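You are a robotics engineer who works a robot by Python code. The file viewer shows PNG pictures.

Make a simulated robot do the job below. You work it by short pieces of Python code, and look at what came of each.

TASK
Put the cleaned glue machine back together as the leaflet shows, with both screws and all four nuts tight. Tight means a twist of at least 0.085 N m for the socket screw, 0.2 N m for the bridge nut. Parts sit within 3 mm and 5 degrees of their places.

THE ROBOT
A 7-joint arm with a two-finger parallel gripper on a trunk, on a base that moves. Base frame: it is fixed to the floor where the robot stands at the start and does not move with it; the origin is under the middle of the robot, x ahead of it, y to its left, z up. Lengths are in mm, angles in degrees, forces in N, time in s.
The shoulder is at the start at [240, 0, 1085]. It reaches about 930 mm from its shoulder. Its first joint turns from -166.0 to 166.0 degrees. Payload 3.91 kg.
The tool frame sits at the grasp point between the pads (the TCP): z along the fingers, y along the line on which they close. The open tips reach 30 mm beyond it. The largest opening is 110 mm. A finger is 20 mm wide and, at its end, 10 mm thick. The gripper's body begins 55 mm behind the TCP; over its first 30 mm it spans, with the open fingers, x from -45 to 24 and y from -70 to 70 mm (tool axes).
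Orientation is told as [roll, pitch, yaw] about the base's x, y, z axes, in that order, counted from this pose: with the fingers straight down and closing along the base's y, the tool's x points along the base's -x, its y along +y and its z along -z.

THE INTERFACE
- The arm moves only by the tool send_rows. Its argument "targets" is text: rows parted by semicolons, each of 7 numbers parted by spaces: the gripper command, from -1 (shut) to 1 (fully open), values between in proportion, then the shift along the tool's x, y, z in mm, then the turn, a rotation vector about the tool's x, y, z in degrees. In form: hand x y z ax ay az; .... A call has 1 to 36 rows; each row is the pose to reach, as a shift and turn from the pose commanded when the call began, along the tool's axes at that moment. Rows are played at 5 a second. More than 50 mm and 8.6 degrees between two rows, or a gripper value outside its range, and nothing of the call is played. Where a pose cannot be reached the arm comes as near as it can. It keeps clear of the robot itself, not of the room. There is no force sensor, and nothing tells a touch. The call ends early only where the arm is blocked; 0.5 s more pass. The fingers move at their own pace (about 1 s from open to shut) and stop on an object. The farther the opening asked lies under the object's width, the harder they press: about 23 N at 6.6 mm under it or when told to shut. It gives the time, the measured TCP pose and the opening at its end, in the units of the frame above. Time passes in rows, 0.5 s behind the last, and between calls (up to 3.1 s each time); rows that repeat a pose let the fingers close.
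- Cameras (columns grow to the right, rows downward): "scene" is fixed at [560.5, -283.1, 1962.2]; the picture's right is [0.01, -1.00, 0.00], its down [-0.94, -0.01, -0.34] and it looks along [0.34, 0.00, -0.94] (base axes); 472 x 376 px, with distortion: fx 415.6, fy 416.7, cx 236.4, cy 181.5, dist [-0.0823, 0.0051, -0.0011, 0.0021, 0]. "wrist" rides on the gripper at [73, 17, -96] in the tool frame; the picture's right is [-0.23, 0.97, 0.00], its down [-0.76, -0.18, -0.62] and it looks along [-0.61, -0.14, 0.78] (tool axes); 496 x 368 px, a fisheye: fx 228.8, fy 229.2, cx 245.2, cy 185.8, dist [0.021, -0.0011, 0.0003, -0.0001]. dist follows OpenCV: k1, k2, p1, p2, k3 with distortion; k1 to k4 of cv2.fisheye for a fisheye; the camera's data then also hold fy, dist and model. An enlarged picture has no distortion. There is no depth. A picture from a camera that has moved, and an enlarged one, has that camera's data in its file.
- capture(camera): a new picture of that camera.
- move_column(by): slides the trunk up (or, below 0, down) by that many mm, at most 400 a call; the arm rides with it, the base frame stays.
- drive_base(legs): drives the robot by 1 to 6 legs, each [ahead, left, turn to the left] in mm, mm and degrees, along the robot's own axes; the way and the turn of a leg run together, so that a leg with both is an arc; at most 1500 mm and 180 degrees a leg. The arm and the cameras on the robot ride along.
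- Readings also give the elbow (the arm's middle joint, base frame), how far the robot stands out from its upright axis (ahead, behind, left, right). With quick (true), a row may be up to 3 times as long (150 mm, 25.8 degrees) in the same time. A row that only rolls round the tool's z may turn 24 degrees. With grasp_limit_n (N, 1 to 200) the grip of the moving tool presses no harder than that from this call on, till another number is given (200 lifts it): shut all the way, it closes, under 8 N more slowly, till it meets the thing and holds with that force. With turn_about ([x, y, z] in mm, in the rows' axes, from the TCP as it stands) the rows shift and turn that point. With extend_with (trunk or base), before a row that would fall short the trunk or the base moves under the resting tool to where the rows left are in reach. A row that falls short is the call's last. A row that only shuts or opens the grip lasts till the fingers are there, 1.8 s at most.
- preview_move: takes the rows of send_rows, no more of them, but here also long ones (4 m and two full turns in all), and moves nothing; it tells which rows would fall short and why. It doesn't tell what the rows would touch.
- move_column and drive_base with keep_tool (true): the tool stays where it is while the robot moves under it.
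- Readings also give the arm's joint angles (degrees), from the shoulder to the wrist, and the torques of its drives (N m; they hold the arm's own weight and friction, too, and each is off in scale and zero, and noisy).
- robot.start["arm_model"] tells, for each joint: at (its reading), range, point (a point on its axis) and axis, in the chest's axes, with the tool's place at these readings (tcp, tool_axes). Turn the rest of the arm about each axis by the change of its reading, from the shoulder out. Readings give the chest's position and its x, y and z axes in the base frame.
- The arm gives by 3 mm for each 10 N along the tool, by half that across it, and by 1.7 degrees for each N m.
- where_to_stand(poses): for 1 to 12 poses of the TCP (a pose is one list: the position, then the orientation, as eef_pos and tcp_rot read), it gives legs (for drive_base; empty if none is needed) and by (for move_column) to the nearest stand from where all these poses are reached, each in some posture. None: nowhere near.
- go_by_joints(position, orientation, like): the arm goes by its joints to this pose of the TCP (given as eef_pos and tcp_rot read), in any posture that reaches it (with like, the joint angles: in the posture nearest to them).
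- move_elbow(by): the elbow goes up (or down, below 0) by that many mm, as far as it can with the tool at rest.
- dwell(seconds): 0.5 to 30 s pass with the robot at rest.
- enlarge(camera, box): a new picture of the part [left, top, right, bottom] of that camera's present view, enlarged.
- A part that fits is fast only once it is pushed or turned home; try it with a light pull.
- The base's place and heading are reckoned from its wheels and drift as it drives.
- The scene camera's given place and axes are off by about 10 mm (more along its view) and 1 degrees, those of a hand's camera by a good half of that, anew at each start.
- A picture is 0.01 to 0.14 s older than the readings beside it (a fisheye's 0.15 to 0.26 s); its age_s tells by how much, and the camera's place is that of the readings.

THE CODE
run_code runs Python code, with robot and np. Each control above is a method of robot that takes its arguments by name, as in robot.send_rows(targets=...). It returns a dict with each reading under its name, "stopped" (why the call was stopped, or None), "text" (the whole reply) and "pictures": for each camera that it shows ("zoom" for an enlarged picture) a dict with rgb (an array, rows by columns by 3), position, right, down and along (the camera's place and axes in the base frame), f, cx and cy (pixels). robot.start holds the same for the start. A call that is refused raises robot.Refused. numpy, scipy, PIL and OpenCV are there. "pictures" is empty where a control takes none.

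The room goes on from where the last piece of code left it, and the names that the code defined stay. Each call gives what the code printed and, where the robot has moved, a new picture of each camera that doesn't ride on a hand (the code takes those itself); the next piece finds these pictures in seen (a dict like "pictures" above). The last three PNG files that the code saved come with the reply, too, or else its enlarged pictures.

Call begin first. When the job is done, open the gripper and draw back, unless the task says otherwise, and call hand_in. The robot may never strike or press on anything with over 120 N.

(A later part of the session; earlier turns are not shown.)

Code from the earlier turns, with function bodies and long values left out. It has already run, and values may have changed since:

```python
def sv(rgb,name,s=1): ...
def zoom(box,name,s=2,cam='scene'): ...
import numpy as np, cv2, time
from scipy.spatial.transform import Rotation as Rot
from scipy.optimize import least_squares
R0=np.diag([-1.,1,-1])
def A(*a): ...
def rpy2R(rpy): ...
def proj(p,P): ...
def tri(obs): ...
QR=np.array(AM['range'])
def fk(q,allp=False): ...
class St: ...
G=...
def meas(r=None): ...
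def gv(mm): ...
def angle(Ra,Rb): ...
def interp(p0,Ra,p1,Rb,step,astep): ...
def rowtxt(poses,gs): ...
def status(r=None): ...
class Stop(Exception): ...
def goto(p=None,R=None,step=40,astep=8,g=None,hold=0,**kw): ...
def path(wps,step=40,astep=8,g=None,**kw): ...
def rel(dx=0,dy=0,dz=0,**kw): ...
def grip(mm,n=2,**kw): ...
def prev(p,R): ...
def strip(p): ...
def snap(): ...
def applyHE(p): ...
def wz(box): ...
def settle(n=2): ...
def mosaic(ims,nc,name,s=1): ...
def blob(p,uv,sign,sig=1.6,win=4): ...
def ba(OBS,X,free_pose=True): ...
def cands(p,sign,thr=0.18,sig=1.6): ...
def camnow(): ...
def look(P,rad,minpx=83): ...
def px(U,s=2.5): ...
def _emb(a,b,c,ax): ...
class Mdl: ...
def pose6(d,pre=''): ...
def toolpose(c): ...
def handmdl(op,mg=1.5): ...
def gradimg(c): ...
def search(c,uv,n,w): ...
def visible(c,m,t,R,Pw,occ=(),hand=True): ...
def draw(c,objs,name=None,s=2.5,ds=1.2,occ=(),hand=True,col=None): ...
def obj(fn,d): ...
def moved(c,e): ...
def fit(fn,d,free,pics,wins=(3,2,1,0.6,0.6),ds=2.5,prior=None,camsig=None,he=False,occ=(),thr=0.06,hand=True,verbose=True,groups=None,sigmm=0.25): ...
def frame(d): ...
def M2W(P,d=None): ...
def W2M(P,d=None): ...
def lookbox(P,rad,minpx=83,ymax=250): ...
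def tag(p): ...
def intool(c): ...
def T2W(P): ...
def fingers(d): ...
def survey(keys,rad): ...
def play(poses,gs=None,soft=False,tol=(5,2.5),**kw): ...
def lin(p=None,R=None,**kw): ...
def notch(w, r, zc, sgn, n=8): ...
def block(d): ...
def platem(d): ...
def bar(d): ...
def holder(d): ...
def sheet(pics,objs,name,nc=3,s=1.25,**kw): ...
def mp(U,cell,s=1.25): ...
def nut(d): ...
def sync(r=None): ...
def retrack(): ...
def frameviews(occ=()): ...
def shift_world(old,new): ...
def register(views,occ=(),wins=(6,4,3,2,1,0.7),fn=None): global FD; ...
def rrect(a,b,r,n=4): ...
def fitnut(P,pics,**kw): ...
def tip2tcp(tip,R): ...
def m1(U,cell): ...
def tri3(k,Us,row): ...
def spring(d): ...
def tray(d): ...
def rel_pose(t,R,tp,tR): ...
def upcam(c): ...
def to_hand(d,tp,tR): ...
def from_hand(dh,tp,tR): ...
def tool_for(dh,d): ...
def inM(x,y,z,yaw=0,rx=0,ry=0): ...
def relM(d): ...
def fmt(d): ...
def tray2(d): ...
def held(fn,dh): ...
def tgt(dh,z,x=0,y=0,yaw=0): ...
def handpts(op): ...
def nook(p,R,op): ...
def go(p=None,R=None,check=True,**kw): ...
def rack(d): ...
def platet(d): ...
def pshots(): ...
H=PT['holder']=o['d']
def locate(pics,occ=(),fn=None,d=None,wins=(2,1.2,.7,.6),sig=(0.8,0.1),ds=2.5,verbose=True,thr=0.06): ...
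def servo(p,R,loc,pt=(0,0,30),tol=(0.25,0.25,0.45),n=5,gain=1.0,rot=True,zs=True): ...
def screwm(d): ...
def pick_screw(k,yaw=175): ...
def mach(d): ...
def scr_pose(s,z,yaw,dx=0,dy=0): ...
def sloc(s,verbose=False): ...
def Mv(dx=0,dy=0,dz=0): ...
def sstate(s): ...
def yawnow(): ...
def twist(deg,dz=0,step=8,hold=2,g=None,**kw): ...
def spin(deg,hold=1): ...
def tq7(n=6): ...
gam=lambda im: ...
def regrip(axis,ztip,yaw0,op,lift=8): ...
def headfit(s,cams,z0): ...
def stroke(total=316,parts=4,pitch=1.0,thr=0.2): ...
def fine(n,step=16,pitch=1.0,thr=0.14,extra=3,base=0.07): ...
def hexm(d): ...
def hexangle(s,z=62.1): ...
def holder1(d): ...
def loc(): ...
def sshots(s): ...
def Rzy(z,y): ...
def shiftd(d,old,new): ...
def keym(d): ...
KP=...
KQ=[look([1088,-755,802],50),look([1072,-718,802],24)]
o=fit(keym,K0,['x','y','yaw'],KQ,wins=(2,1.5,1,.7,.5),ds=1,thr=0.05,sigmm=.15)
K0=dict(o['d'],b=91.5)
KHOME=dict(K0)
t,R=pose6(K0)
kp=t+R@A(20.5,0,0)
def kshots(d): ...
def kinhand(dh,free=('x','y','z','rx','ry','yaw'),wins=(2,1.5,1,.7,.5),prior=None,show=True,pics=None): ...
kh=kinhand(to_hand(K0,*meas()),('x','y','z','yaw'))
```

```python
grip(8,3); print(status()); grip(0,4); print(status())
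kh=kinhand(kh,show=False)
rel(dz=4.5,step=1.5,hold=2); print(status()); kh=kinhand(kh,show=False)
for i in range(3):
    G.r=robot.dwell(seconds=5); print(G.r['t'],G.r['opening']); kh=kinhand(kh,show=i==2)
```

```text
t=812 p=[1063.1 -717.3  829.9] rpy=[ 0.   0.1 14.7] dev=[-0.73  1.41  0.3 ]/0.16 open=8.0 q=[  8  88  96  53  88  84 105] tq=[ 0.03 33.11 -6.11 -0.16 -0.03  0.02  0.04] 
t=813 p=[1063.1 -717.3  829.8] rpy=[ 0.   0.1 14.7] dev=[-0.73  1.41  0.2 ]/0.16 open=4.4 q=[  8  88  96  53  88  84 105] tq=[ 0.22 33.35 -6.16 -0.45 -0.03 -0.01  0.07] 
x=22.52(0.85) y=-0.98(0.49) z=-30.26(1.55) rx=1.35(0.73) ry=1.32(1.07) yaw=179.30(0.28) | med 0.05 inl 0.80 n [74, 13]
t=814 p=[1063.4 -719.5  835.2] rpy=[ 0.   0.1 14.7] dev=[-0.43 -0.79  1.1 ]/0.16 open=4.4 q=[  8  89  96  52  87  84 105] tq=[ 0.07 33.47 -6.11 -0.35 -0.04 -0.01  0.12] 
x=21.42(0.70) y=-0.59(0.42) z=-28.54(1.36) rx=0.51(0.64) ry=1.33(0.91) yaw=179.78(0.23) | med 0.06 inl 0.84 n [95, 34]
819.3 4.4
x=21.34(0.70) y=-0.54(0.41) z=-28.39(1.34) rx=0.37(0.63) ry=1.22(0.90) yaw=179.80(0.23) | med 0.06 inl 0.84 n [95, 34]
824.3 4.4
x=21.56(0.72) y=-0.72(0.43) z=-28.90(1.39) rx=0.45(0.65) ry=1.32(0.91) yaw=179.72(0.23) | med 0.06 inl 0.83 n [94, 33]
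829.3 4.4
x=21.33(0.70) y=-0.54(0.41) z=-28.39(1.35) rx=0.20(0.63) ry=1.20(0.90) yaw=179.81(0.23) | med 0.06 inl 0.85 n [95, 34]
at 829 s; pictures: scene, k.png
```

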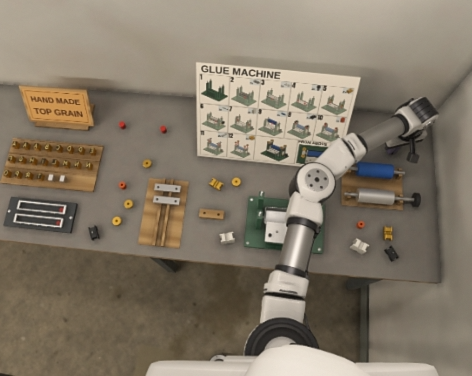

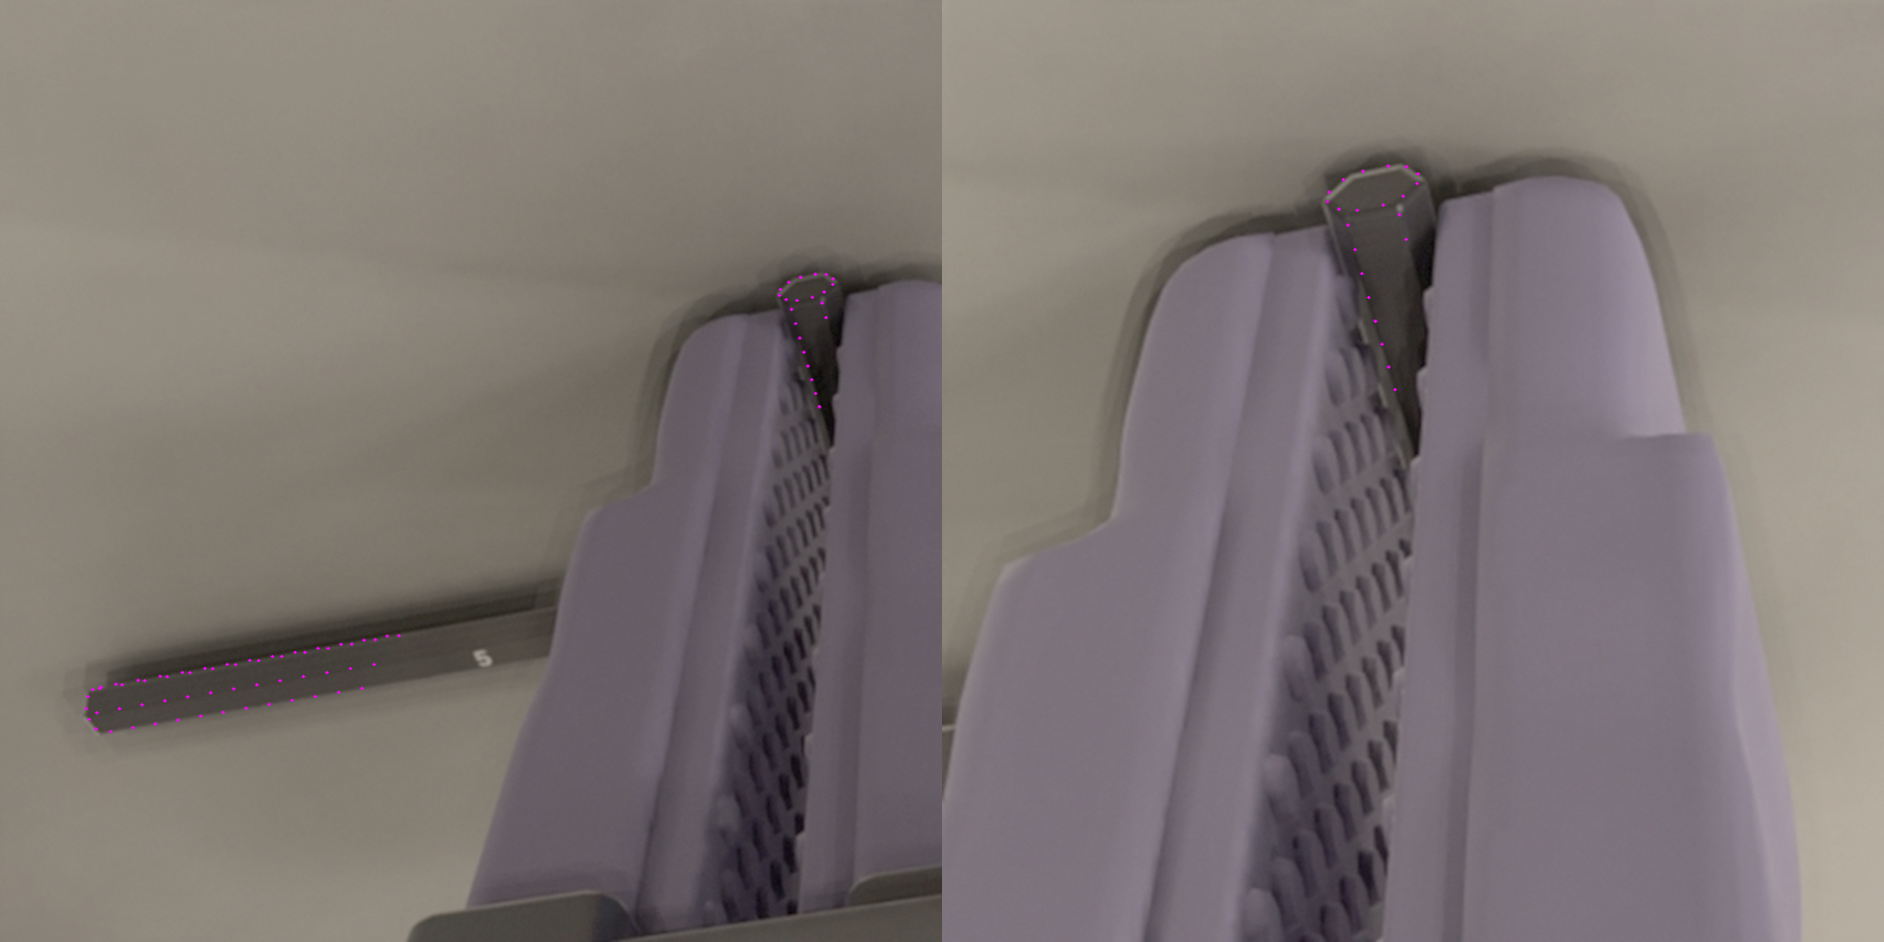

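```python
KH=dict(kh,x=20.9,y=0,z=-27.4,rx=0,ry=0,yaw=180)
rel(dz=40,step=10); G.contact=False
go(G.p+A(-10,10,110),step=25); go([930,-560,1030],step=30); go([820,-330,1040],step=30); print(status(),G.r['elbow'])
kh=kinhand(KH,prior={'x':.5,'y':.3,'z':.4},show=False)
th,Rh=pose6(H); hole=th+Rh@A(0,20,0); print('hole',hole,QR)
def keyup(P,phi,zt,b=91.5):
    """key pose with the long leg down, its tip at height zt over P; the short leg points to phi"""
    Rk=np.c_[[np.cos(np.radians(phi)),np.sin(np.radians(phi)),0],[0,0,-1],np.cross([np.cos(np.radians(phi)),np.sin(np.radians(phi)),0],[0,0,-1])]
    e=Rot.from_matrix(Rk).as_euler('xyz',degrees=True); return dict(KH,x=P[0],y=P[1],z=zt+b,rx=e[0],ry=e[1],yaw=e[2])
def prevs(poses): return robot.preview_move(targets=rowtxt(poses,[G.g]*len(poses)))['text']
for phi in (100,90,75,60,45,20):
    p1,R1=tool_for(KH,keyup(hole,phi,900)); p2,R2=tool_for(KH,keyup(hole,phi,802))
    print(phi,p2,R2[:,2],R2[:,1],prevs([(A(830,-180,1020),G.R),(p1,R1),(p2,R2)]))
```

```text
t=837 p=[ 821.  -328.1 1039.7] rpy=[ 0.1  0.1 14.7] dev=[ 0.9   1.76 -0.29]/0.18 open=4.4 q=[-72 104  66 132  64  98 101] tq=[ 0.38 17.43 -6.05 -2.21  0.02 -0.04  0.05]  [638.5, -20.6, 1183.7]
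x=21.10(0.24) y=-0.31(0.15) z=-27.32(0.35) rx=-0.47(0.22) ry=0.93(0.88) yaw=179.83(0.11) | med 0.11 inl 0.84 n [92, 34]
hole [ 859.82 -161.76  816.04] [[-164.  164.]
 [ -66.  124.]
 [-147.  147.]
 [   2.  147.]
 [-164.  164.]
 [-115.  115.]
 [-172.  172.]]
100 [ 829.21 -145.94  893.5 ] [ 0.98  0.17 -0.  ] [0. 0. 1.] would fall short: row 2, 3 (row 2: joint 4 at its end (1 is at the shoulder); short by 28.0 mm and 78.0 degrees; the last pose is in reach with the trunk moved by -400.0 mm; with extend_with the robot looks for a place from which the rows are in reach)
90 [ 832.42 -140.86  893.5 ] [ 1. -0. -0.] [0. 0. 1.] would fall short: row 2, 3 (row 2: joint 4 at its end (1 is at the shoulder); short by 31.0 mm and 83.0 degrees; the last pose is in reach with the trunk moved by -50.0 mm; with extend_with the robot looks for a place from which the rows are in reach)
75 [ 838.76 -134.48  893.5 ] [ 0.97 -0.26 -0.  ] [0. 0. 1.] would fall short: row 2, 3 (row 2: joint 4 at its end (1 is at the shoulder); short by 34.0 mm and 90.0 degrees; another posture of the arm reaches the last pose; with extend_with the robot looks for a place from which the rows are in reach)
60 [ 846.54 -129.96  893.5 ] [ 0.87 -0.5  -0.  ] [0. 0. 1.] would fall short: row 2, 3 (row 2: joint 4 at its end (1 is at the shoulder); short by 39.0 mm and 98.0 degrees; another posture of the arm reaches the last pose; with extend_with the robot looks for a place from which the rows are in reach)
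45 [ 855.22 -127.61  893.5 ] [ 0.71 -0.71 -0.  ] [ 0. -0.  1.] would fall short: row 2, 3 (row 2: joint 4 at its end (1 is at the shoulder); short by 40.0 mm and 100.0 degrees; another posture of the arm reaches the last pose; with extend_with the robot looks for a place from which the rows are in reach)
20 [ 870.09 -128.87  893.5 ] [ 0.34 -0.94 -0.  ] [ 0. -0.  1.] would fall short: row 2, 3 (row 2: joint 7 at its end (1 is at the shoulder); short by 47.0 mm and 118.0 degrees; another posture of the arm reaches the last pose; with extend_with the robot looks for a place from which the rows are in reach)
at 837 s; pictures: scene, 1163_zoom.png, 1164_zoom.png
```

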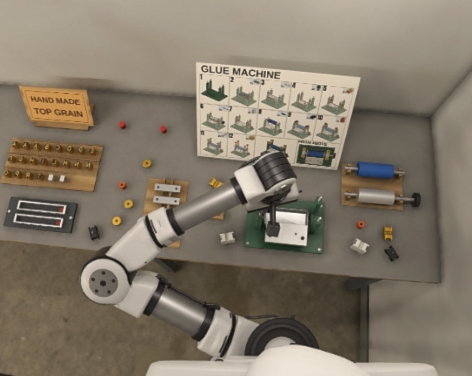

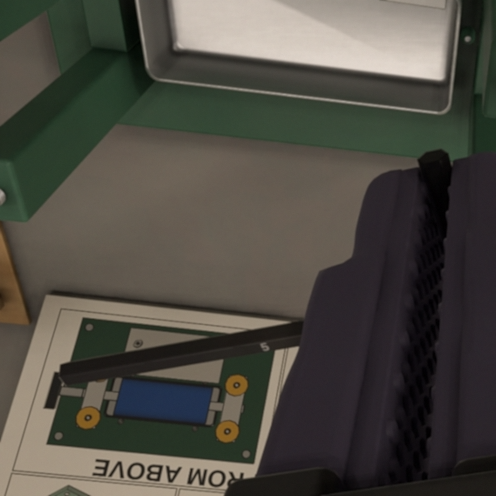

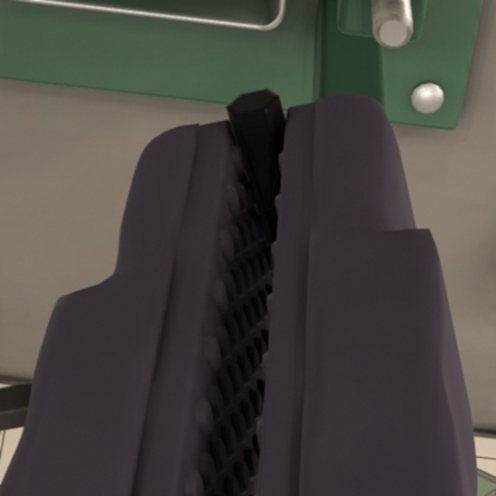

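```python
def chest():
    r=G.r; Rc=np.array(r['chest axes'],float).T; U,S,V=np.linalg.svd(Rc); return np.array(r['chest position'],float),U@V
def fkw(q):
    c,Rc=chest(); p,R,P=fk(q,True); return c+Rc@p,Rc@R,c+P@Rc.T
def ik(p,R,q0,w=0.02,qref=None):
    qref=q0 if qref is None else qref
    def f(q):
        a,B,_=fkw(q); return np.r_[a-p,np.degrees(Rot.from_matrix(B@R.T).as_rotvec())*5,w*(q-qref)]
    s=least_squares(f,np.clip(q0,QR[:,0]+1e-3,QR[:,1]-1e-3),bounds=(QR[:,0],QR[:,1])); return s.x,np.linalg.norm(s.fun[:6])
def simpath(poses,q=None):
    q=np.array(G.r['joint angles'],float) if q is None else q; p0,Ra=G.p,G.R
    for p,R in poses:
        worst=0
        for a,B in interp(p0,Ra,p,R,40,12): q,e=ik(a,B,q); worst=max(worst,e)
        p0,Ra=p,R; P=fkw(q)[2]; print('   q',np.round(q).astype(int),'err %.1f'%worst,'elbow',P[3].round(),'wrist',P[5].round())
    return q
for phi in (0,20,45):
    p1,R1=tool_for(KH,keyup(hole,phi,900)); p2,R2=tool_for(KH,keyup(hole,phi,802))
    ps=[(A(840,-200,1020),rpy2R([0,0,110])),(A(850,-150,1000),rpy2R([0,0,180+phi])),(p1,R1),(p2,R2)]
    print(phi,p2,R2[:,2],prevs(ps)); simpath(ps)
```

```text
0 [ 880.72 -134.36  893.5 ] [ 0. -1. -0.] every row is in reach
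   q [-91 113  77 126  64  87  34] err 0.0 elbow [ 530.  -13. 1231.] wrist [ 840. -200. 1225.]
   q [-95 123  88 121  60  75 -23] err 0.0 elbow [ 514.  -38. 1278.] wrist [ 850. -150. 1205.]
   q [-92  76  89  88  14  95  -1] err 0.0 elbow [524.   8. 995.] wrist [881.  71. 992.]
   q [-91  69  95  82  21  97   7] err 0.0 elbow [532.  -6. 951.] wrist [881.  71. 894.]
20 [ 870.09 -128.87  893.5 ] [ 0.34 -0.94 -0.  ] would fall short: row 2, 3, 4 (row 2: joint 6, 7 at its end (1 is at the shoulder); short by 27.0 mm and 126.0 degrees; another posture of the arm reaches the last pose; with extend_with the robot looks for a place from which the rows are in reach)
   q [-91 113  77 126  64  87  34] err 0.0 elbow [ 530.  -13. 1231.] wrist [ 840. -200. 1225.]
   q [-95 124  88 121  59  74 -43] err 0.0 elbow [ 514.  -42. 1285.] wrist [ 850. -150. 1205.]
   q [-105   67   85  101   24   77   -9] err 0.0 elbow [449. -11. 947.] wrist [800.  64. 992.]
   q [-106   61   92   95   29   80   -1] err 0.0 elbow [451. -31. 906.] wrist [800.  64. 894.]
45 [ 855.22 -127.61  893.5 ] [ 0.71 -0.71 -0.  ] would fall short: row 2, 3, 4 (row 2: joint 6, 7 at its end (1 is at the shoulder); short by 25.0 mm and 102.0 degrees; another posture of the arm reaches the last pose; with extend_with the robot looks for a place from which the rows are in reach)
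   q [-91 113  77 126  64  87  34] err 0.0 elbow [ 530.  -13. 1231.] wrist [ 840. -200. 1225.]
   q [-95 124  88 121  59  74 -68] err 0.0 elbow [ 514.  -42. 1285.] wrist [ 850. -150. 1205.]
   q [-122   57   85  119   42   56  -24] err 0.0 elbow [374. -66. 887.] wrist [710.  17. 992.]
   q [-126   49   95  113   46   61  -13] err 0.0 elbow [ 372. -102.  846.] wrist [710.  17. 894.]
at 837 s; pictures: scene
```

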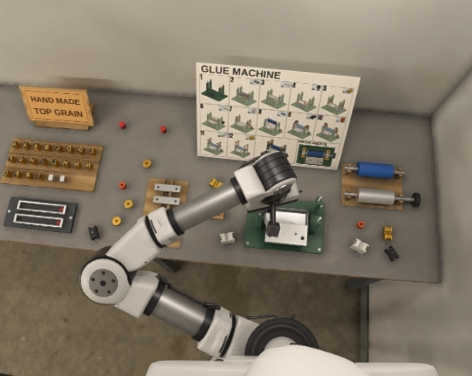

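```python
holeR=th+Rh@A(0,-20,0); print(holeR)
go([840,-220,1030],100,step=30); go([860,-175,1020],195,step=30); print(status())
p1,R1=tool_for(KH,keyup(holeR,15,910)); print(prevs([(p1,R1),tool_for(KH,keyup(holeR,15,802))]))
go(p1,R1,astep=5); print(status(),G.r['elbow'])
kh=kinhand(KH,prior={'x':.5,'y':.3,'z':.4},show=True)
zoom([60,130,290,340],'z.png',2)
```

```text
[ 856.48 -201.62  816.04]
t=843 p=[ 860.  -174.5 1020.7] rpy=[   0.2   -0.2 -165.1] dev=[-0.03  0.46  0.68]/0.29 open=4.4 q=[-90 109  77 120  67  91 -48] tq=[-0.18 19.27 -7.2  -1.96 -0.01 -0.06  0.11] 
every row is in reach
t=847 p=[ 867.7 -168.7 1000.6] rpy=[  90.    0. -165.] dev=[-1.71  1.   -0.81]/0.01 open=4.4 q=[-101   56   75  106   34   81  -21] tq=[ 0.31 20.89 -6.74  2.26 -1.1  -0.29  0.08]  [476.6, -36.3, 891.7]
x=21.18(0.23) y=-0.32(0.14) z=-27.28(0.35) rx=-0.61(0.22) ry=1.28(0.83) yaw=179.83(0.11) | med 0.09 inl 0.86 n [91, 34]
at 847 s; pictures: scene, k.png, z.png
```

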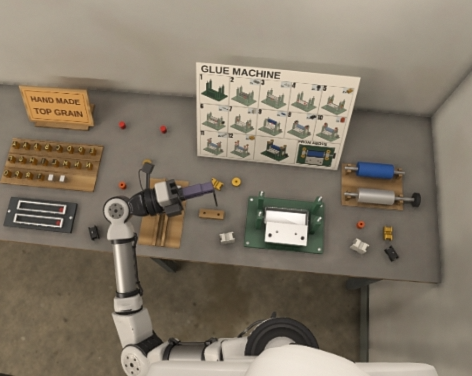

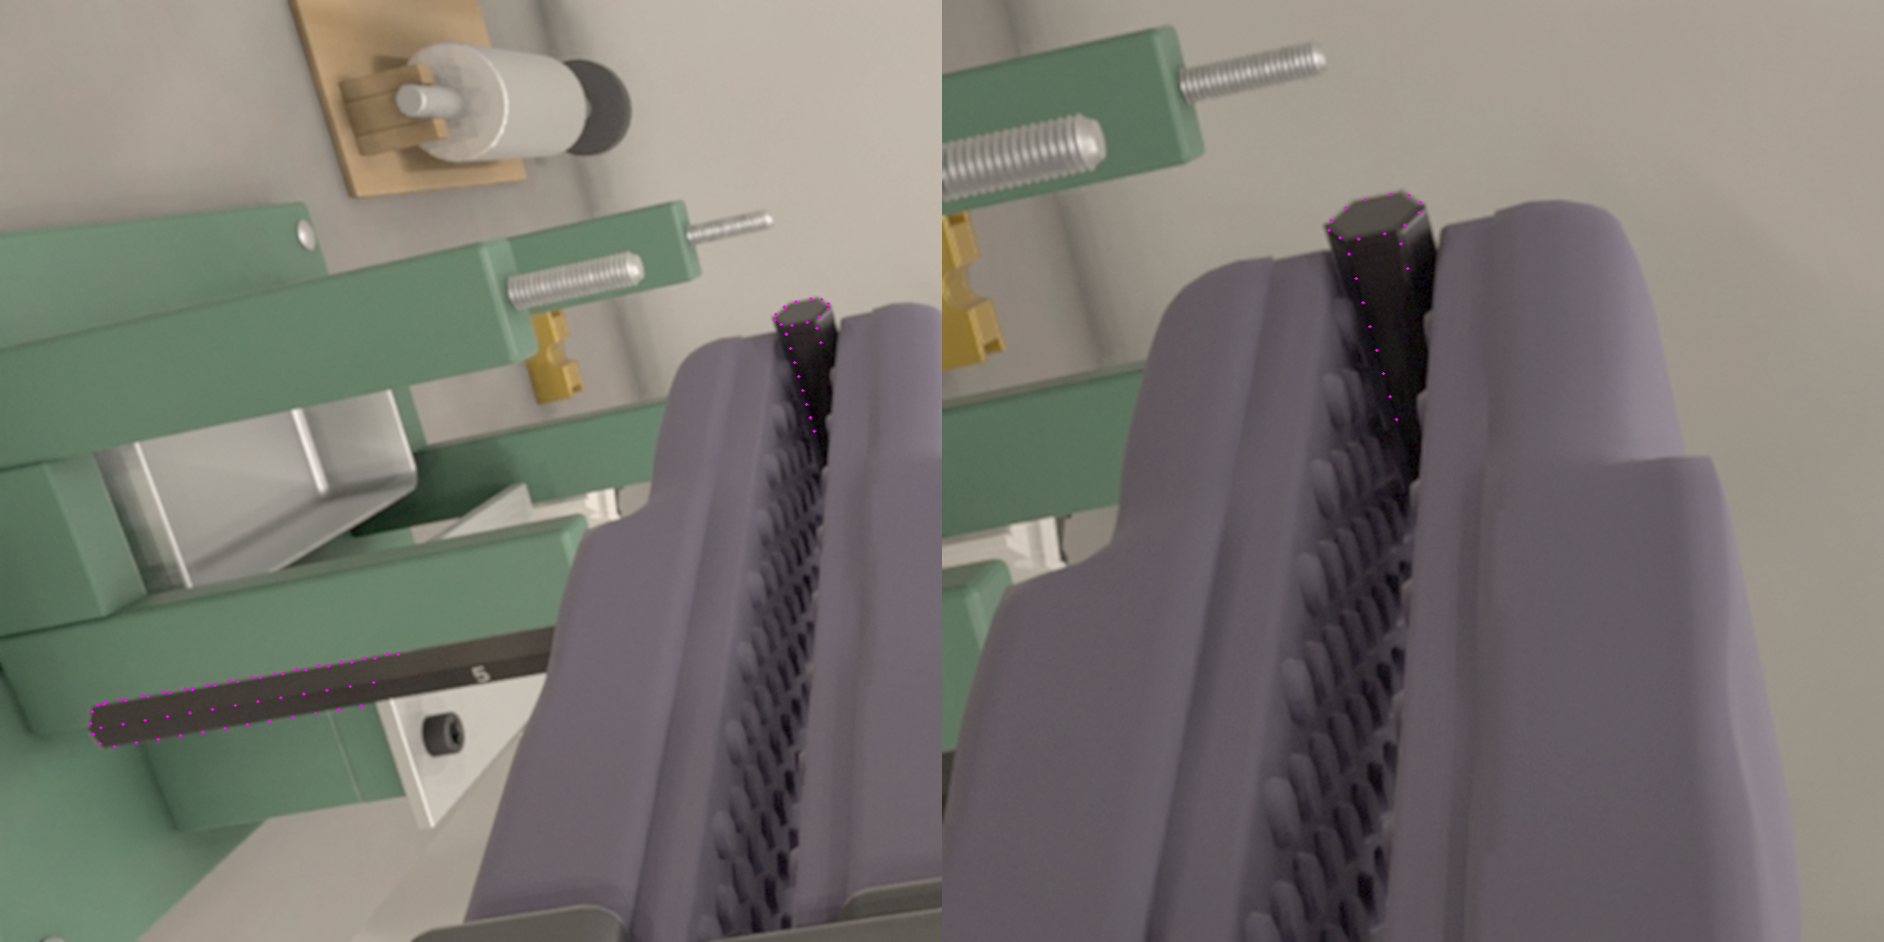

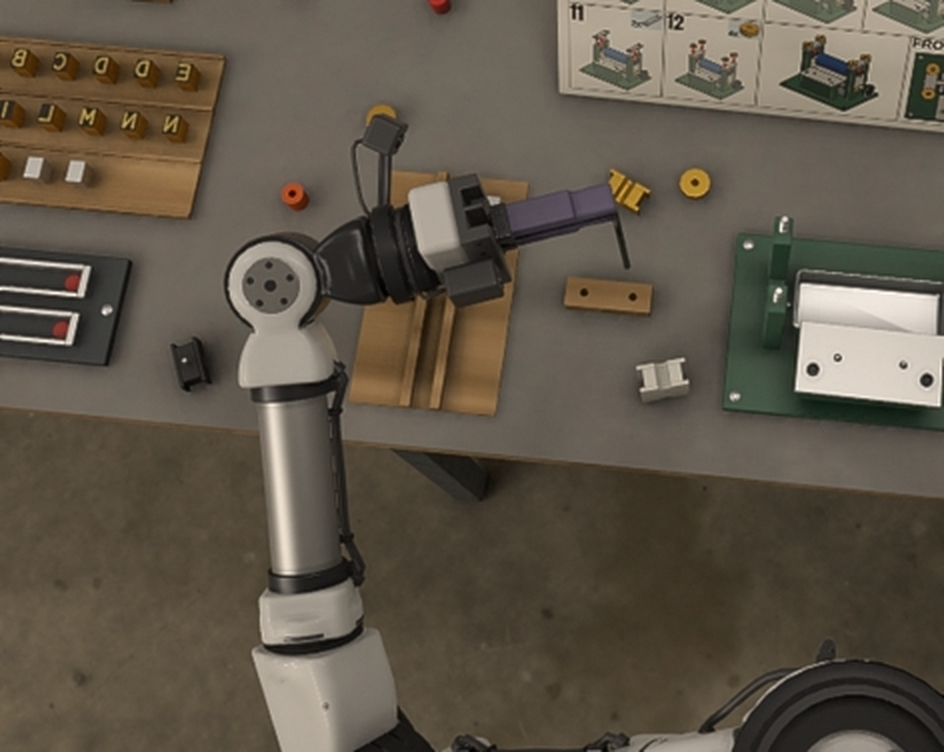

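```python
o=fit(keym,K0,['x','y','yaw','b','a'],KQ,wins=(1,.7,.5),ds=.7,thr=0.05,sigmm=.15)
r=robot.move_elbow(by=130); G.r=r; print(status(),r['elbow'])
p1,R1=tool_for(KH,keyup(holeR,15,860)); go(p1,R1,step=15); print(status(),G.r['elbow'])
p1,R1=tool_for(KH,keyup(holeR,15,826)); go(p1,R1,step=10); print(status(),G.r['elbow'])
def holder2(d):
    m=Mdl(); m.box(-d['W']/2,d['W']/2,-d['L']/2,d['L']/2,-d['t'],0)
    for s in (1,-1): m.circ(0,s*20,0,3.4)
    return m
def hshots(): return [look(A(H['x'],H['y']-3,815),48),look(holeR+A(0,0,3),16)]
ps=hshots(); tp,tR,cams=locate(ps,fn=holder2,d=H,wins=(3,2,1.2,.7,.5),sig=(1.5,.15),ds=1.5)
kw_=obj(keym,from_hand(kh,tp,tR))
mosaic([draw(dict(c,rgb=gam(c['rgb'])),[obj(holder2,H),kw_],None,1.9,ds=1.5) for c in cams],2,'k.png')
```

```text
x=1083.40(0.06) y=-713.52(0.03) yaw=-165.21(0.07) b=91.06(0.14) a=32.80(0.08) | med 0.08 inl 0.86 n [256, 211]
t=849 p=[ 867.8 -169.2 1000.7] rpy=[  90.     0.1 -165. ] dev=[-1.61  0.5  -0.71]/0.10 open=4.4 q=[-104   80   94  106   11   72    2] tq=[ 0.38 21.13 -7.93  1.02 -1.08  0.05  0.07]  [454.2, 12.4, 1013.5]
t=850 p=[ 868.7 -170.3  951.2] rpy=[  90.    0. -165.] dev=[-0.8  -0.52 -0.27]/0.01 open=4.4 q=[-103   76   98  103   14   74    5] tq=[-0.14 21.78 -7.84  1.45 -1.21  0.1   0.13]  [458.6, 6.6, 990.6]
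t=852 p=[ 868.8 -169.3  918.3] rpy=[  90.    0. -165.] dev=[-0.72  0.43  0.74]/0.01 open=4.4 q=[-103   73  101  101   17   74    8] tq=[-0.2  21.82 -7.5   1.6  -1.2   0.05  0.03]  [458.8, -0.2, 974.0]
locate: true-cmd [-1.08  0.43  1.21] [0.03 0.05 0.03] E [-0.9   0.57  0.47  0.01  0.06  0.03] med 0.06 inl 0.92 [176, 131]
at 852 s; pictures: scene, k.png
```

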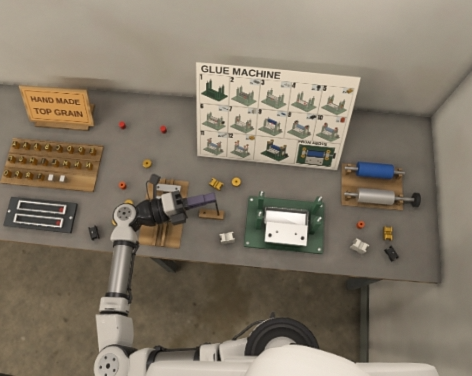

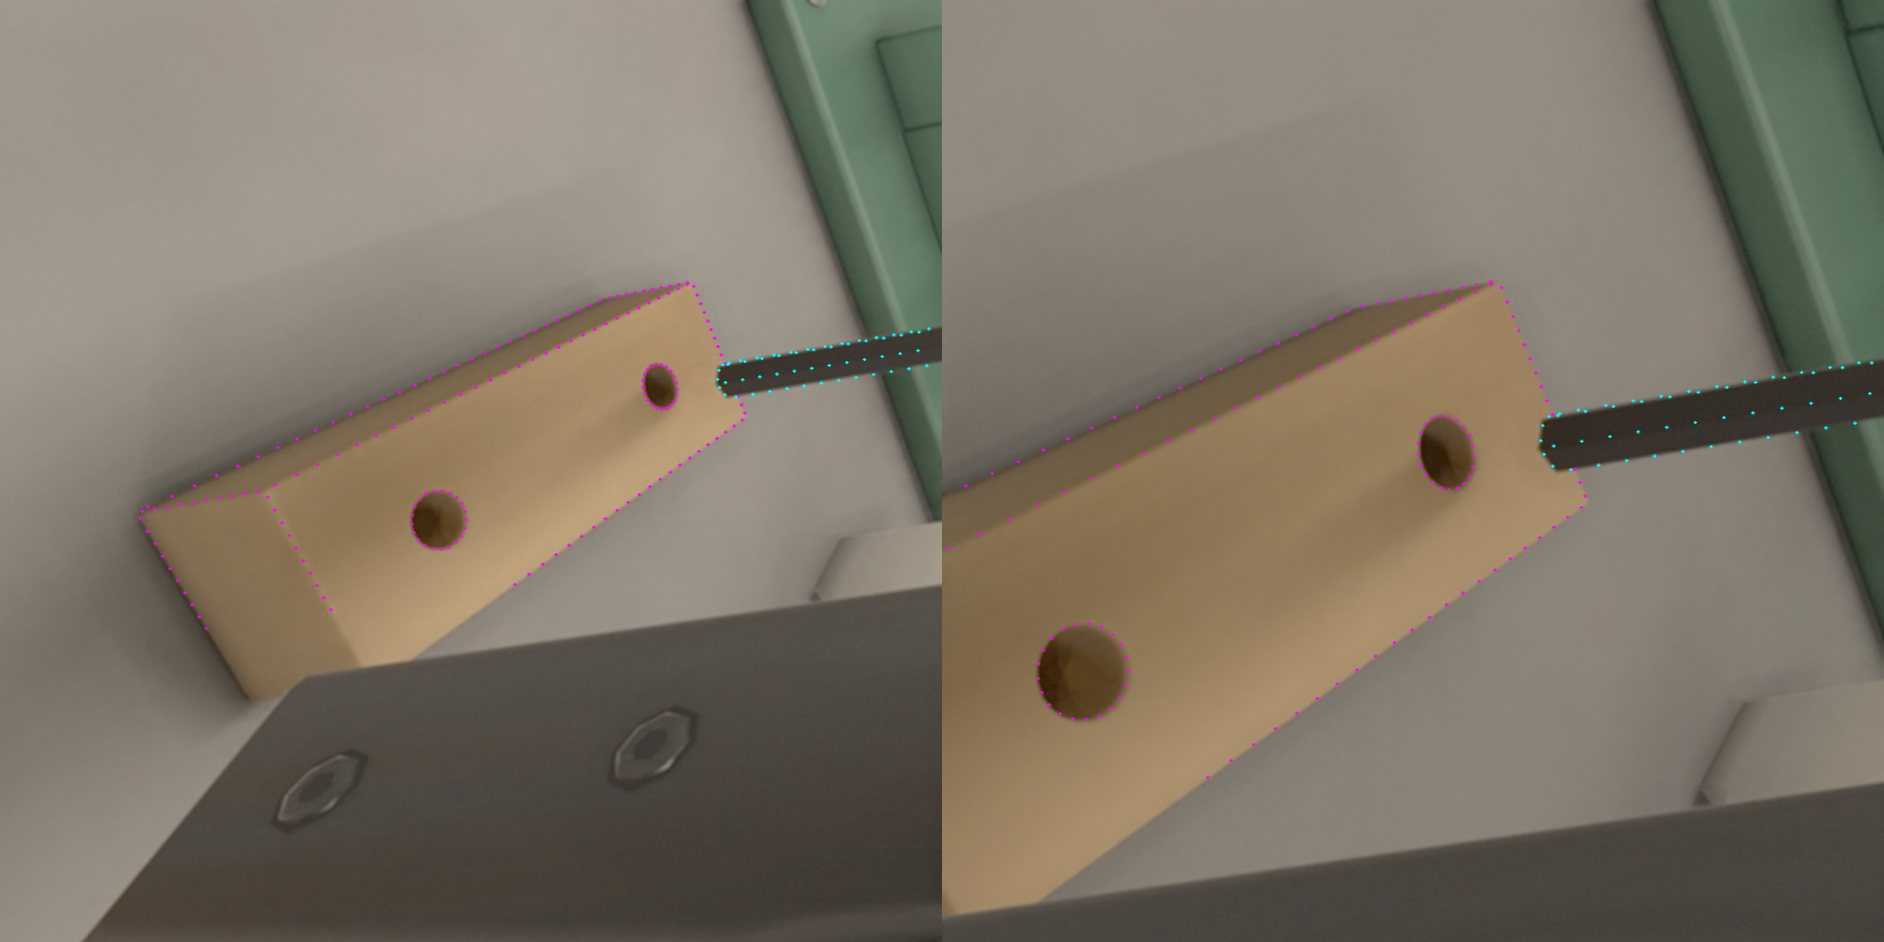

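```python
KH.update(b=91.1,a=32.8); KHOME.update(b=91.1,a=32.8)
kh=kinhand(KH,prior={'x':.3,'y':.2,'z':.3,'ry':1},show=False,pics=G.kp+ps[1:])
def ktip(d): t,R=pose6(d); return t+R@A(0,d['b'],0)
def hloc(): return locate(hshots(),fn=holder2,d=H,wins=(3,2,1.2,.7,.5),sig=(1.5,.15),ds=1.5,occ=[held(keym,kh)])
p1,R1=tool_for(kh,keyup(holeR,15,818,91.1)); goto(p1+A(0.6,-0.4,-0.6),R1,step=4,hold=3)
tp,tR,cams=servo(p1,R1,hloc,pt=R0@ktip(kh),tol=(.3,.3,.6),n=4,rot=False); print(status(),ktip(from_hand(kh,tp,tR))-holeR)
sc=robot.capture(camera='scene')['pictures']['scene']; u=proj(sc,holeR)[0]
z=robot.enlarge(camera='scene',box=[int(u[0]-30),int(u[1]-32),int(u[0]+30),int(u[1]+20)])['pictures']['zoom']; sv(gam(z['rgb']),'z.png',3)
sv(gam(cams[1]['rgb']),'k.png',2)
```

```text
x=20.76(0.16) y=-0.24(0.10) z=-27.38(0.26) rx=-0.18(0.16) ry=0.70(0.59) yaw=179.91(0.08) | med 0.10 inl 0.83 n [90, 34, 54]
locate: true-cmd [-0.82  0.69  0.84] [-0.08 -0.13 -0.16] E [-0.61  0.7   0.28  0.03  0.05  0.03] med 0.05 inl 0.92 [168, 122]
  err [ 0.11 -0.2  -0.26] [0.08 0.13 0.16]
t=853 p=[ 869.7 -169.9  909. ] rpy=[  90.     0.1 -164.5] dev=[0.04 0.15 0.21]/0.32 open=4.4 q=[-103   72  102  101   17   74    8] tq=[-0.13 20.98 -7.63  1.73 -1.19  0.11  0.06]  [-0.11  0.2   2.22]
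at 853 s; pictures: scene, z.png, k.png
```

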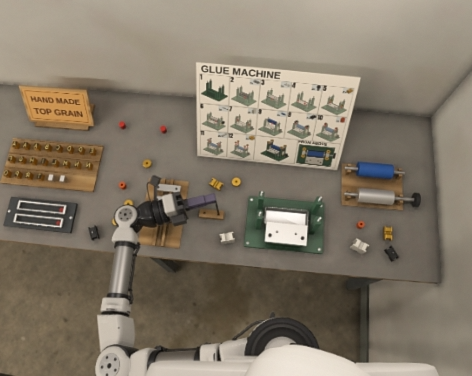

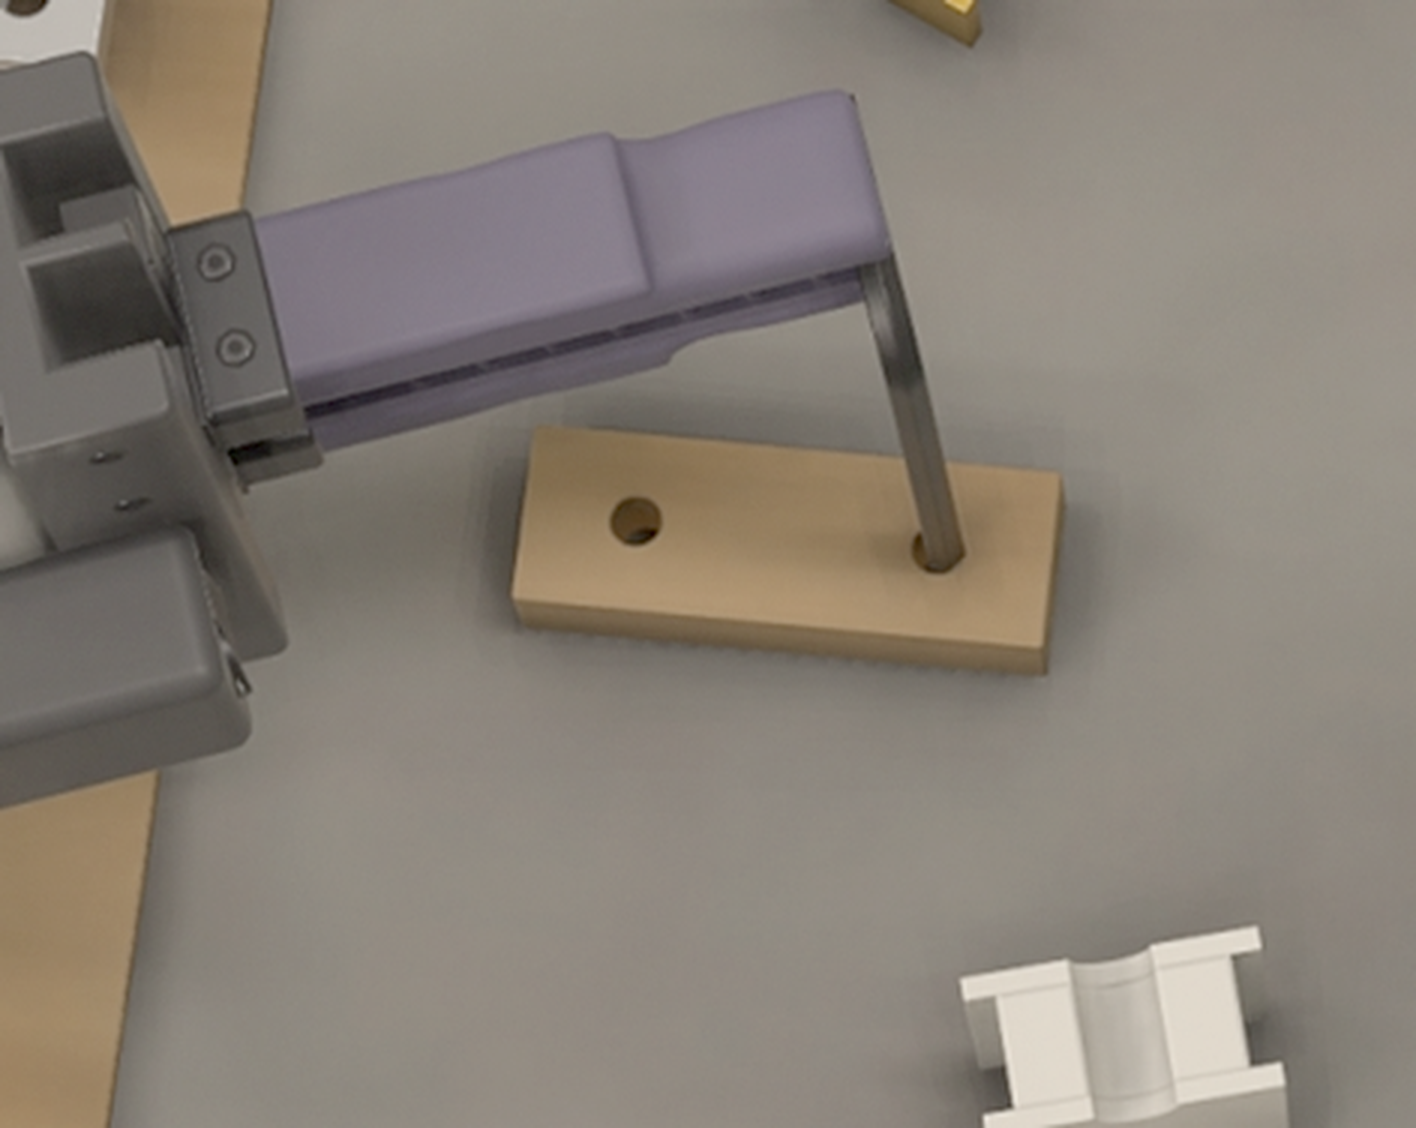

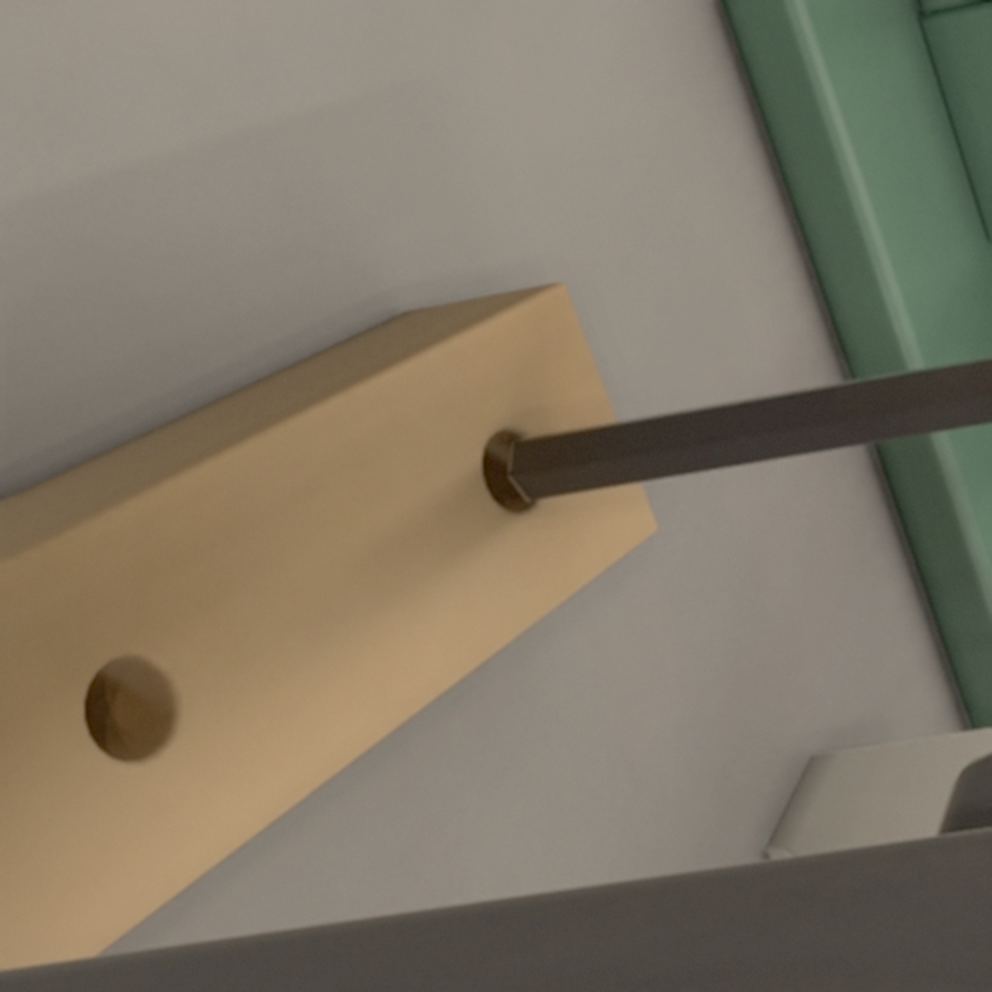

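```python
def scz(P,w=30,h=24,up=0):
    u=proj(sc,P)[0]; z=robot.enlarge(camera='scene',box=[int(u[0]-w),int(u[1]-h-up),int(u[0]+w),int(u[1]+h-up)])['pictures']['zoom']; return z
def both(P,rad=12):
    a=gam(scz(P,24,24)['rgb']); b=gam(look(P,rad)['rgb']); return [cv2.resize(a,(620,620),interpolation=cv2.INTER_CUBIC),cv2.resize(b,(620,620),interpolation=cv2.INTER_CUBIC)]
rel(0.45,1.0,0,hold=3); ims=both(holeR); tp,tR,cams=hloc(); print(ktip(from_hand(kh,tp,tR))-holeR)
G.contact=True
rel(dz=-1.8,hold=3); ims+=both(holeR); tp,tR,cams=hloc(); print(ktip(from_hand(kh,tp,tR))-holeR,status())
rel(dz=-1.5,hold=3); ims+=both(holeR); tp,tR,cams=hloc(); print(ktip(from_hand(kh,tp,tR))-holeR,status())
mosaic(ims[0::2]+ims[1::2],3,'k.png')
```

```text
locate: true-cmd [-1.19  0.63  0.86] [-0.04 -0.15 -0.16] E [-0.85  0.23  0.15  0.01  0.07  0.01] med 0.04 inl 0.92 [169, 120]
[-0.    1.19  2.21]
locate: true-cmd [-1.26  0.7   1.08] [-0.06 -0.17 -0.18] E [-0.77  0.59  0.43 -0.    0.06  0.01] med 0.04 inl 0.89 [167, 118]
[-0.04  1.24  0.64] t=855 p=[ 869.5 -168.4  906.5] rpy=[  90.     0.1 -164.5] dev=[-0.61  0.65 -0.49]/0.32 open=4.4 q=[-103   72  102  100   18   74    8] tq=[ 0.01 20.94 -8.02  1.76 -1.17  0.12  0.06] 
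locate: true-cmd [-0.34  0.74  1.55] [-0.07 -0.22 -0.2 ] E [-0.43  0.4   0.4   0.01  0.05  0.04] med 0.04 inl 0.93 [163, 119]
[ 0.95  1.28 -0.4 ] t=856 p=[ 870.4 -167.7  906.1] rpy=[  90.     0.1 -164.5] dev=[0.29 1.35 0.61]/0.32 open=4.4 q=[-103   72  102  100   18   74    8] tq=[ 0.06 20.66 -7.41  1.73 -1.14  0.08  0.14]
at 856 s; pictures: scene, k.png
```

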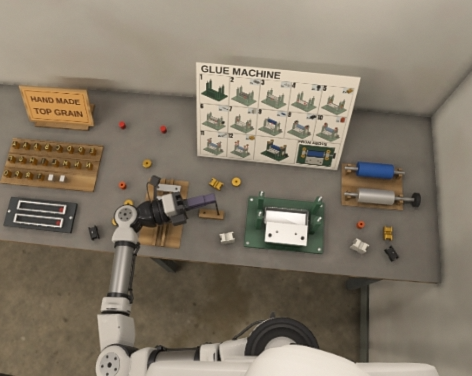

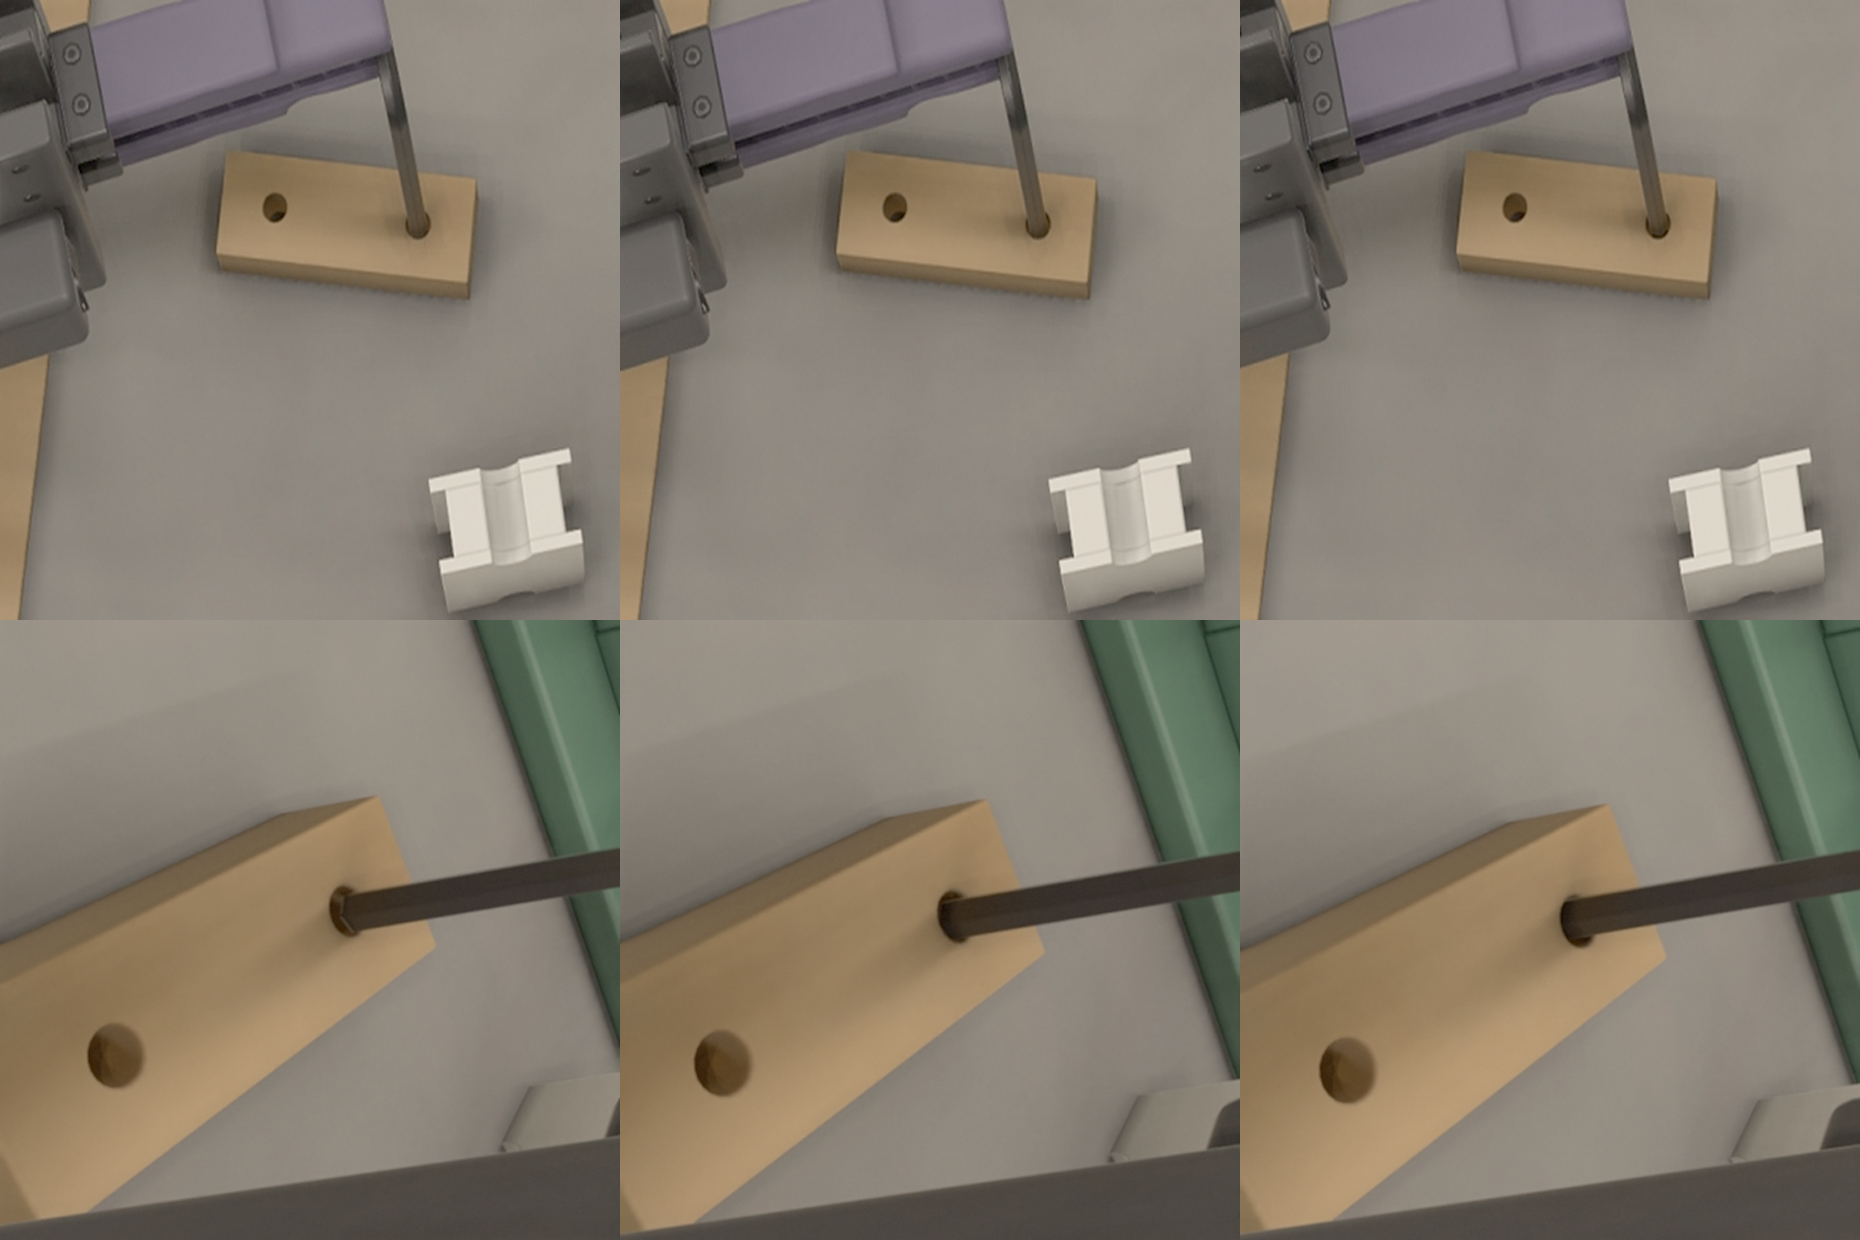

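```python
ims=[]
for dz in (-1.5,-2.5,-4,-4):
    rel(-0.1,0,dz,step=1.5,hold=3); tp,tR,cams=hloc(); k2=kinhand(kh,('rx',),show=False,wins=(1.5,1,.6)); tip=ktip(from_hand(k2,tp,tR)); print(tip-holeR,status())
    if (tp-G.p)[2]>2.3: break
ims=both(holeR); mosaic(ims,2,'k.png')
```

```text
locate: true-cmd [-0.16  0.73  0.85] [-0.06 -0.15 -0.19] E [-0.7  -0.12  0.06  0.03  0.02  0.06] med 0.04 inl 0.93 [164, 120]
rx=-0.21(0.07) | med 0.12 inl 0.90 n [86, 34]
[ 0.94  1.22 -2.59] t=857 p=[ 870.5 -167.3  904.7] rpy=[  90.     0.1 -164.5] dev=[0.49 1.75 0.71]/0.32 open=4.4 q=[-103   72  102  100   18   74    9] tq=[-0.06 21.3  -7.67  1.59 -1.17  0.12  0.1 ] 
locate: true-cmd [-0.19  0.84  0.36] [-0.05 -0.25 -0.19] E [-1.18 -0.07  0.38  0.03  0.05  0.02] med 0.06 inl 0.94 [164, 120]
rx=-0.25(0.07) | med 0.13 inl 0.84 n [81, 34]
[ 0.98  1.29 -5.61] t=858 p=[ 870.4 -167.9  901.4] rpy=[  90.     0.2 -164.5] dev=[ 0.49  1.15 -0.09]/0.39 open=4.4 q=[-103   72  102  100   18   74    9] tq=[-0.25 21.3  -7.79  1.82 -1.15  0.11  0.09] 
locate: true-cmd [-0.08  0.24 -0.09] [-0.06 -0.24 -0.18] E [-0.9   0.55  0.39  0.03  0.05  0.01] med 0.05 inl 0.96 [164, 120]
rx=0.00(0.08) | med 0.13 inl 0.90 n [70, 34]
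[  0.88   1.05 -10.04] t=859 p=[ 871.2 -168.   896.3] rpy=[  90.     0.2 -164.5] dev=[ 1.39  1.05 -1.19]/0.39 open=4.4 q=[-103   72  102   99   18   74    9] tq=[ 0.07 21.52 -7.79  1.7  -1.21  0.13  0.08] 
locate: true-cmd [-0.46  0.18  0.09] [-0.06 -0.22 -0.18] E [-0.54  0.38  0.87 -0.    0.03  0.01] med 0.05 inl 0.91 [165, 123]
rx=-0.09(0.09) | med 0.14 inl 0.81 n [69, 34]
[  0.41   0.87 -13.87] t=860 p=[ 869.  -169.1  892.8] rpy=[  90.     0.1 -164.5] dev=[-0.71 -0.05 -0.69]/0.32 open=4.4 q=[-103   72  103   99   17   74   10] tq=[ 0.04 20.79 -7.74  1.68 -1.17  0.15  0.08]
at 860 s; pictures: scene, k.png
```

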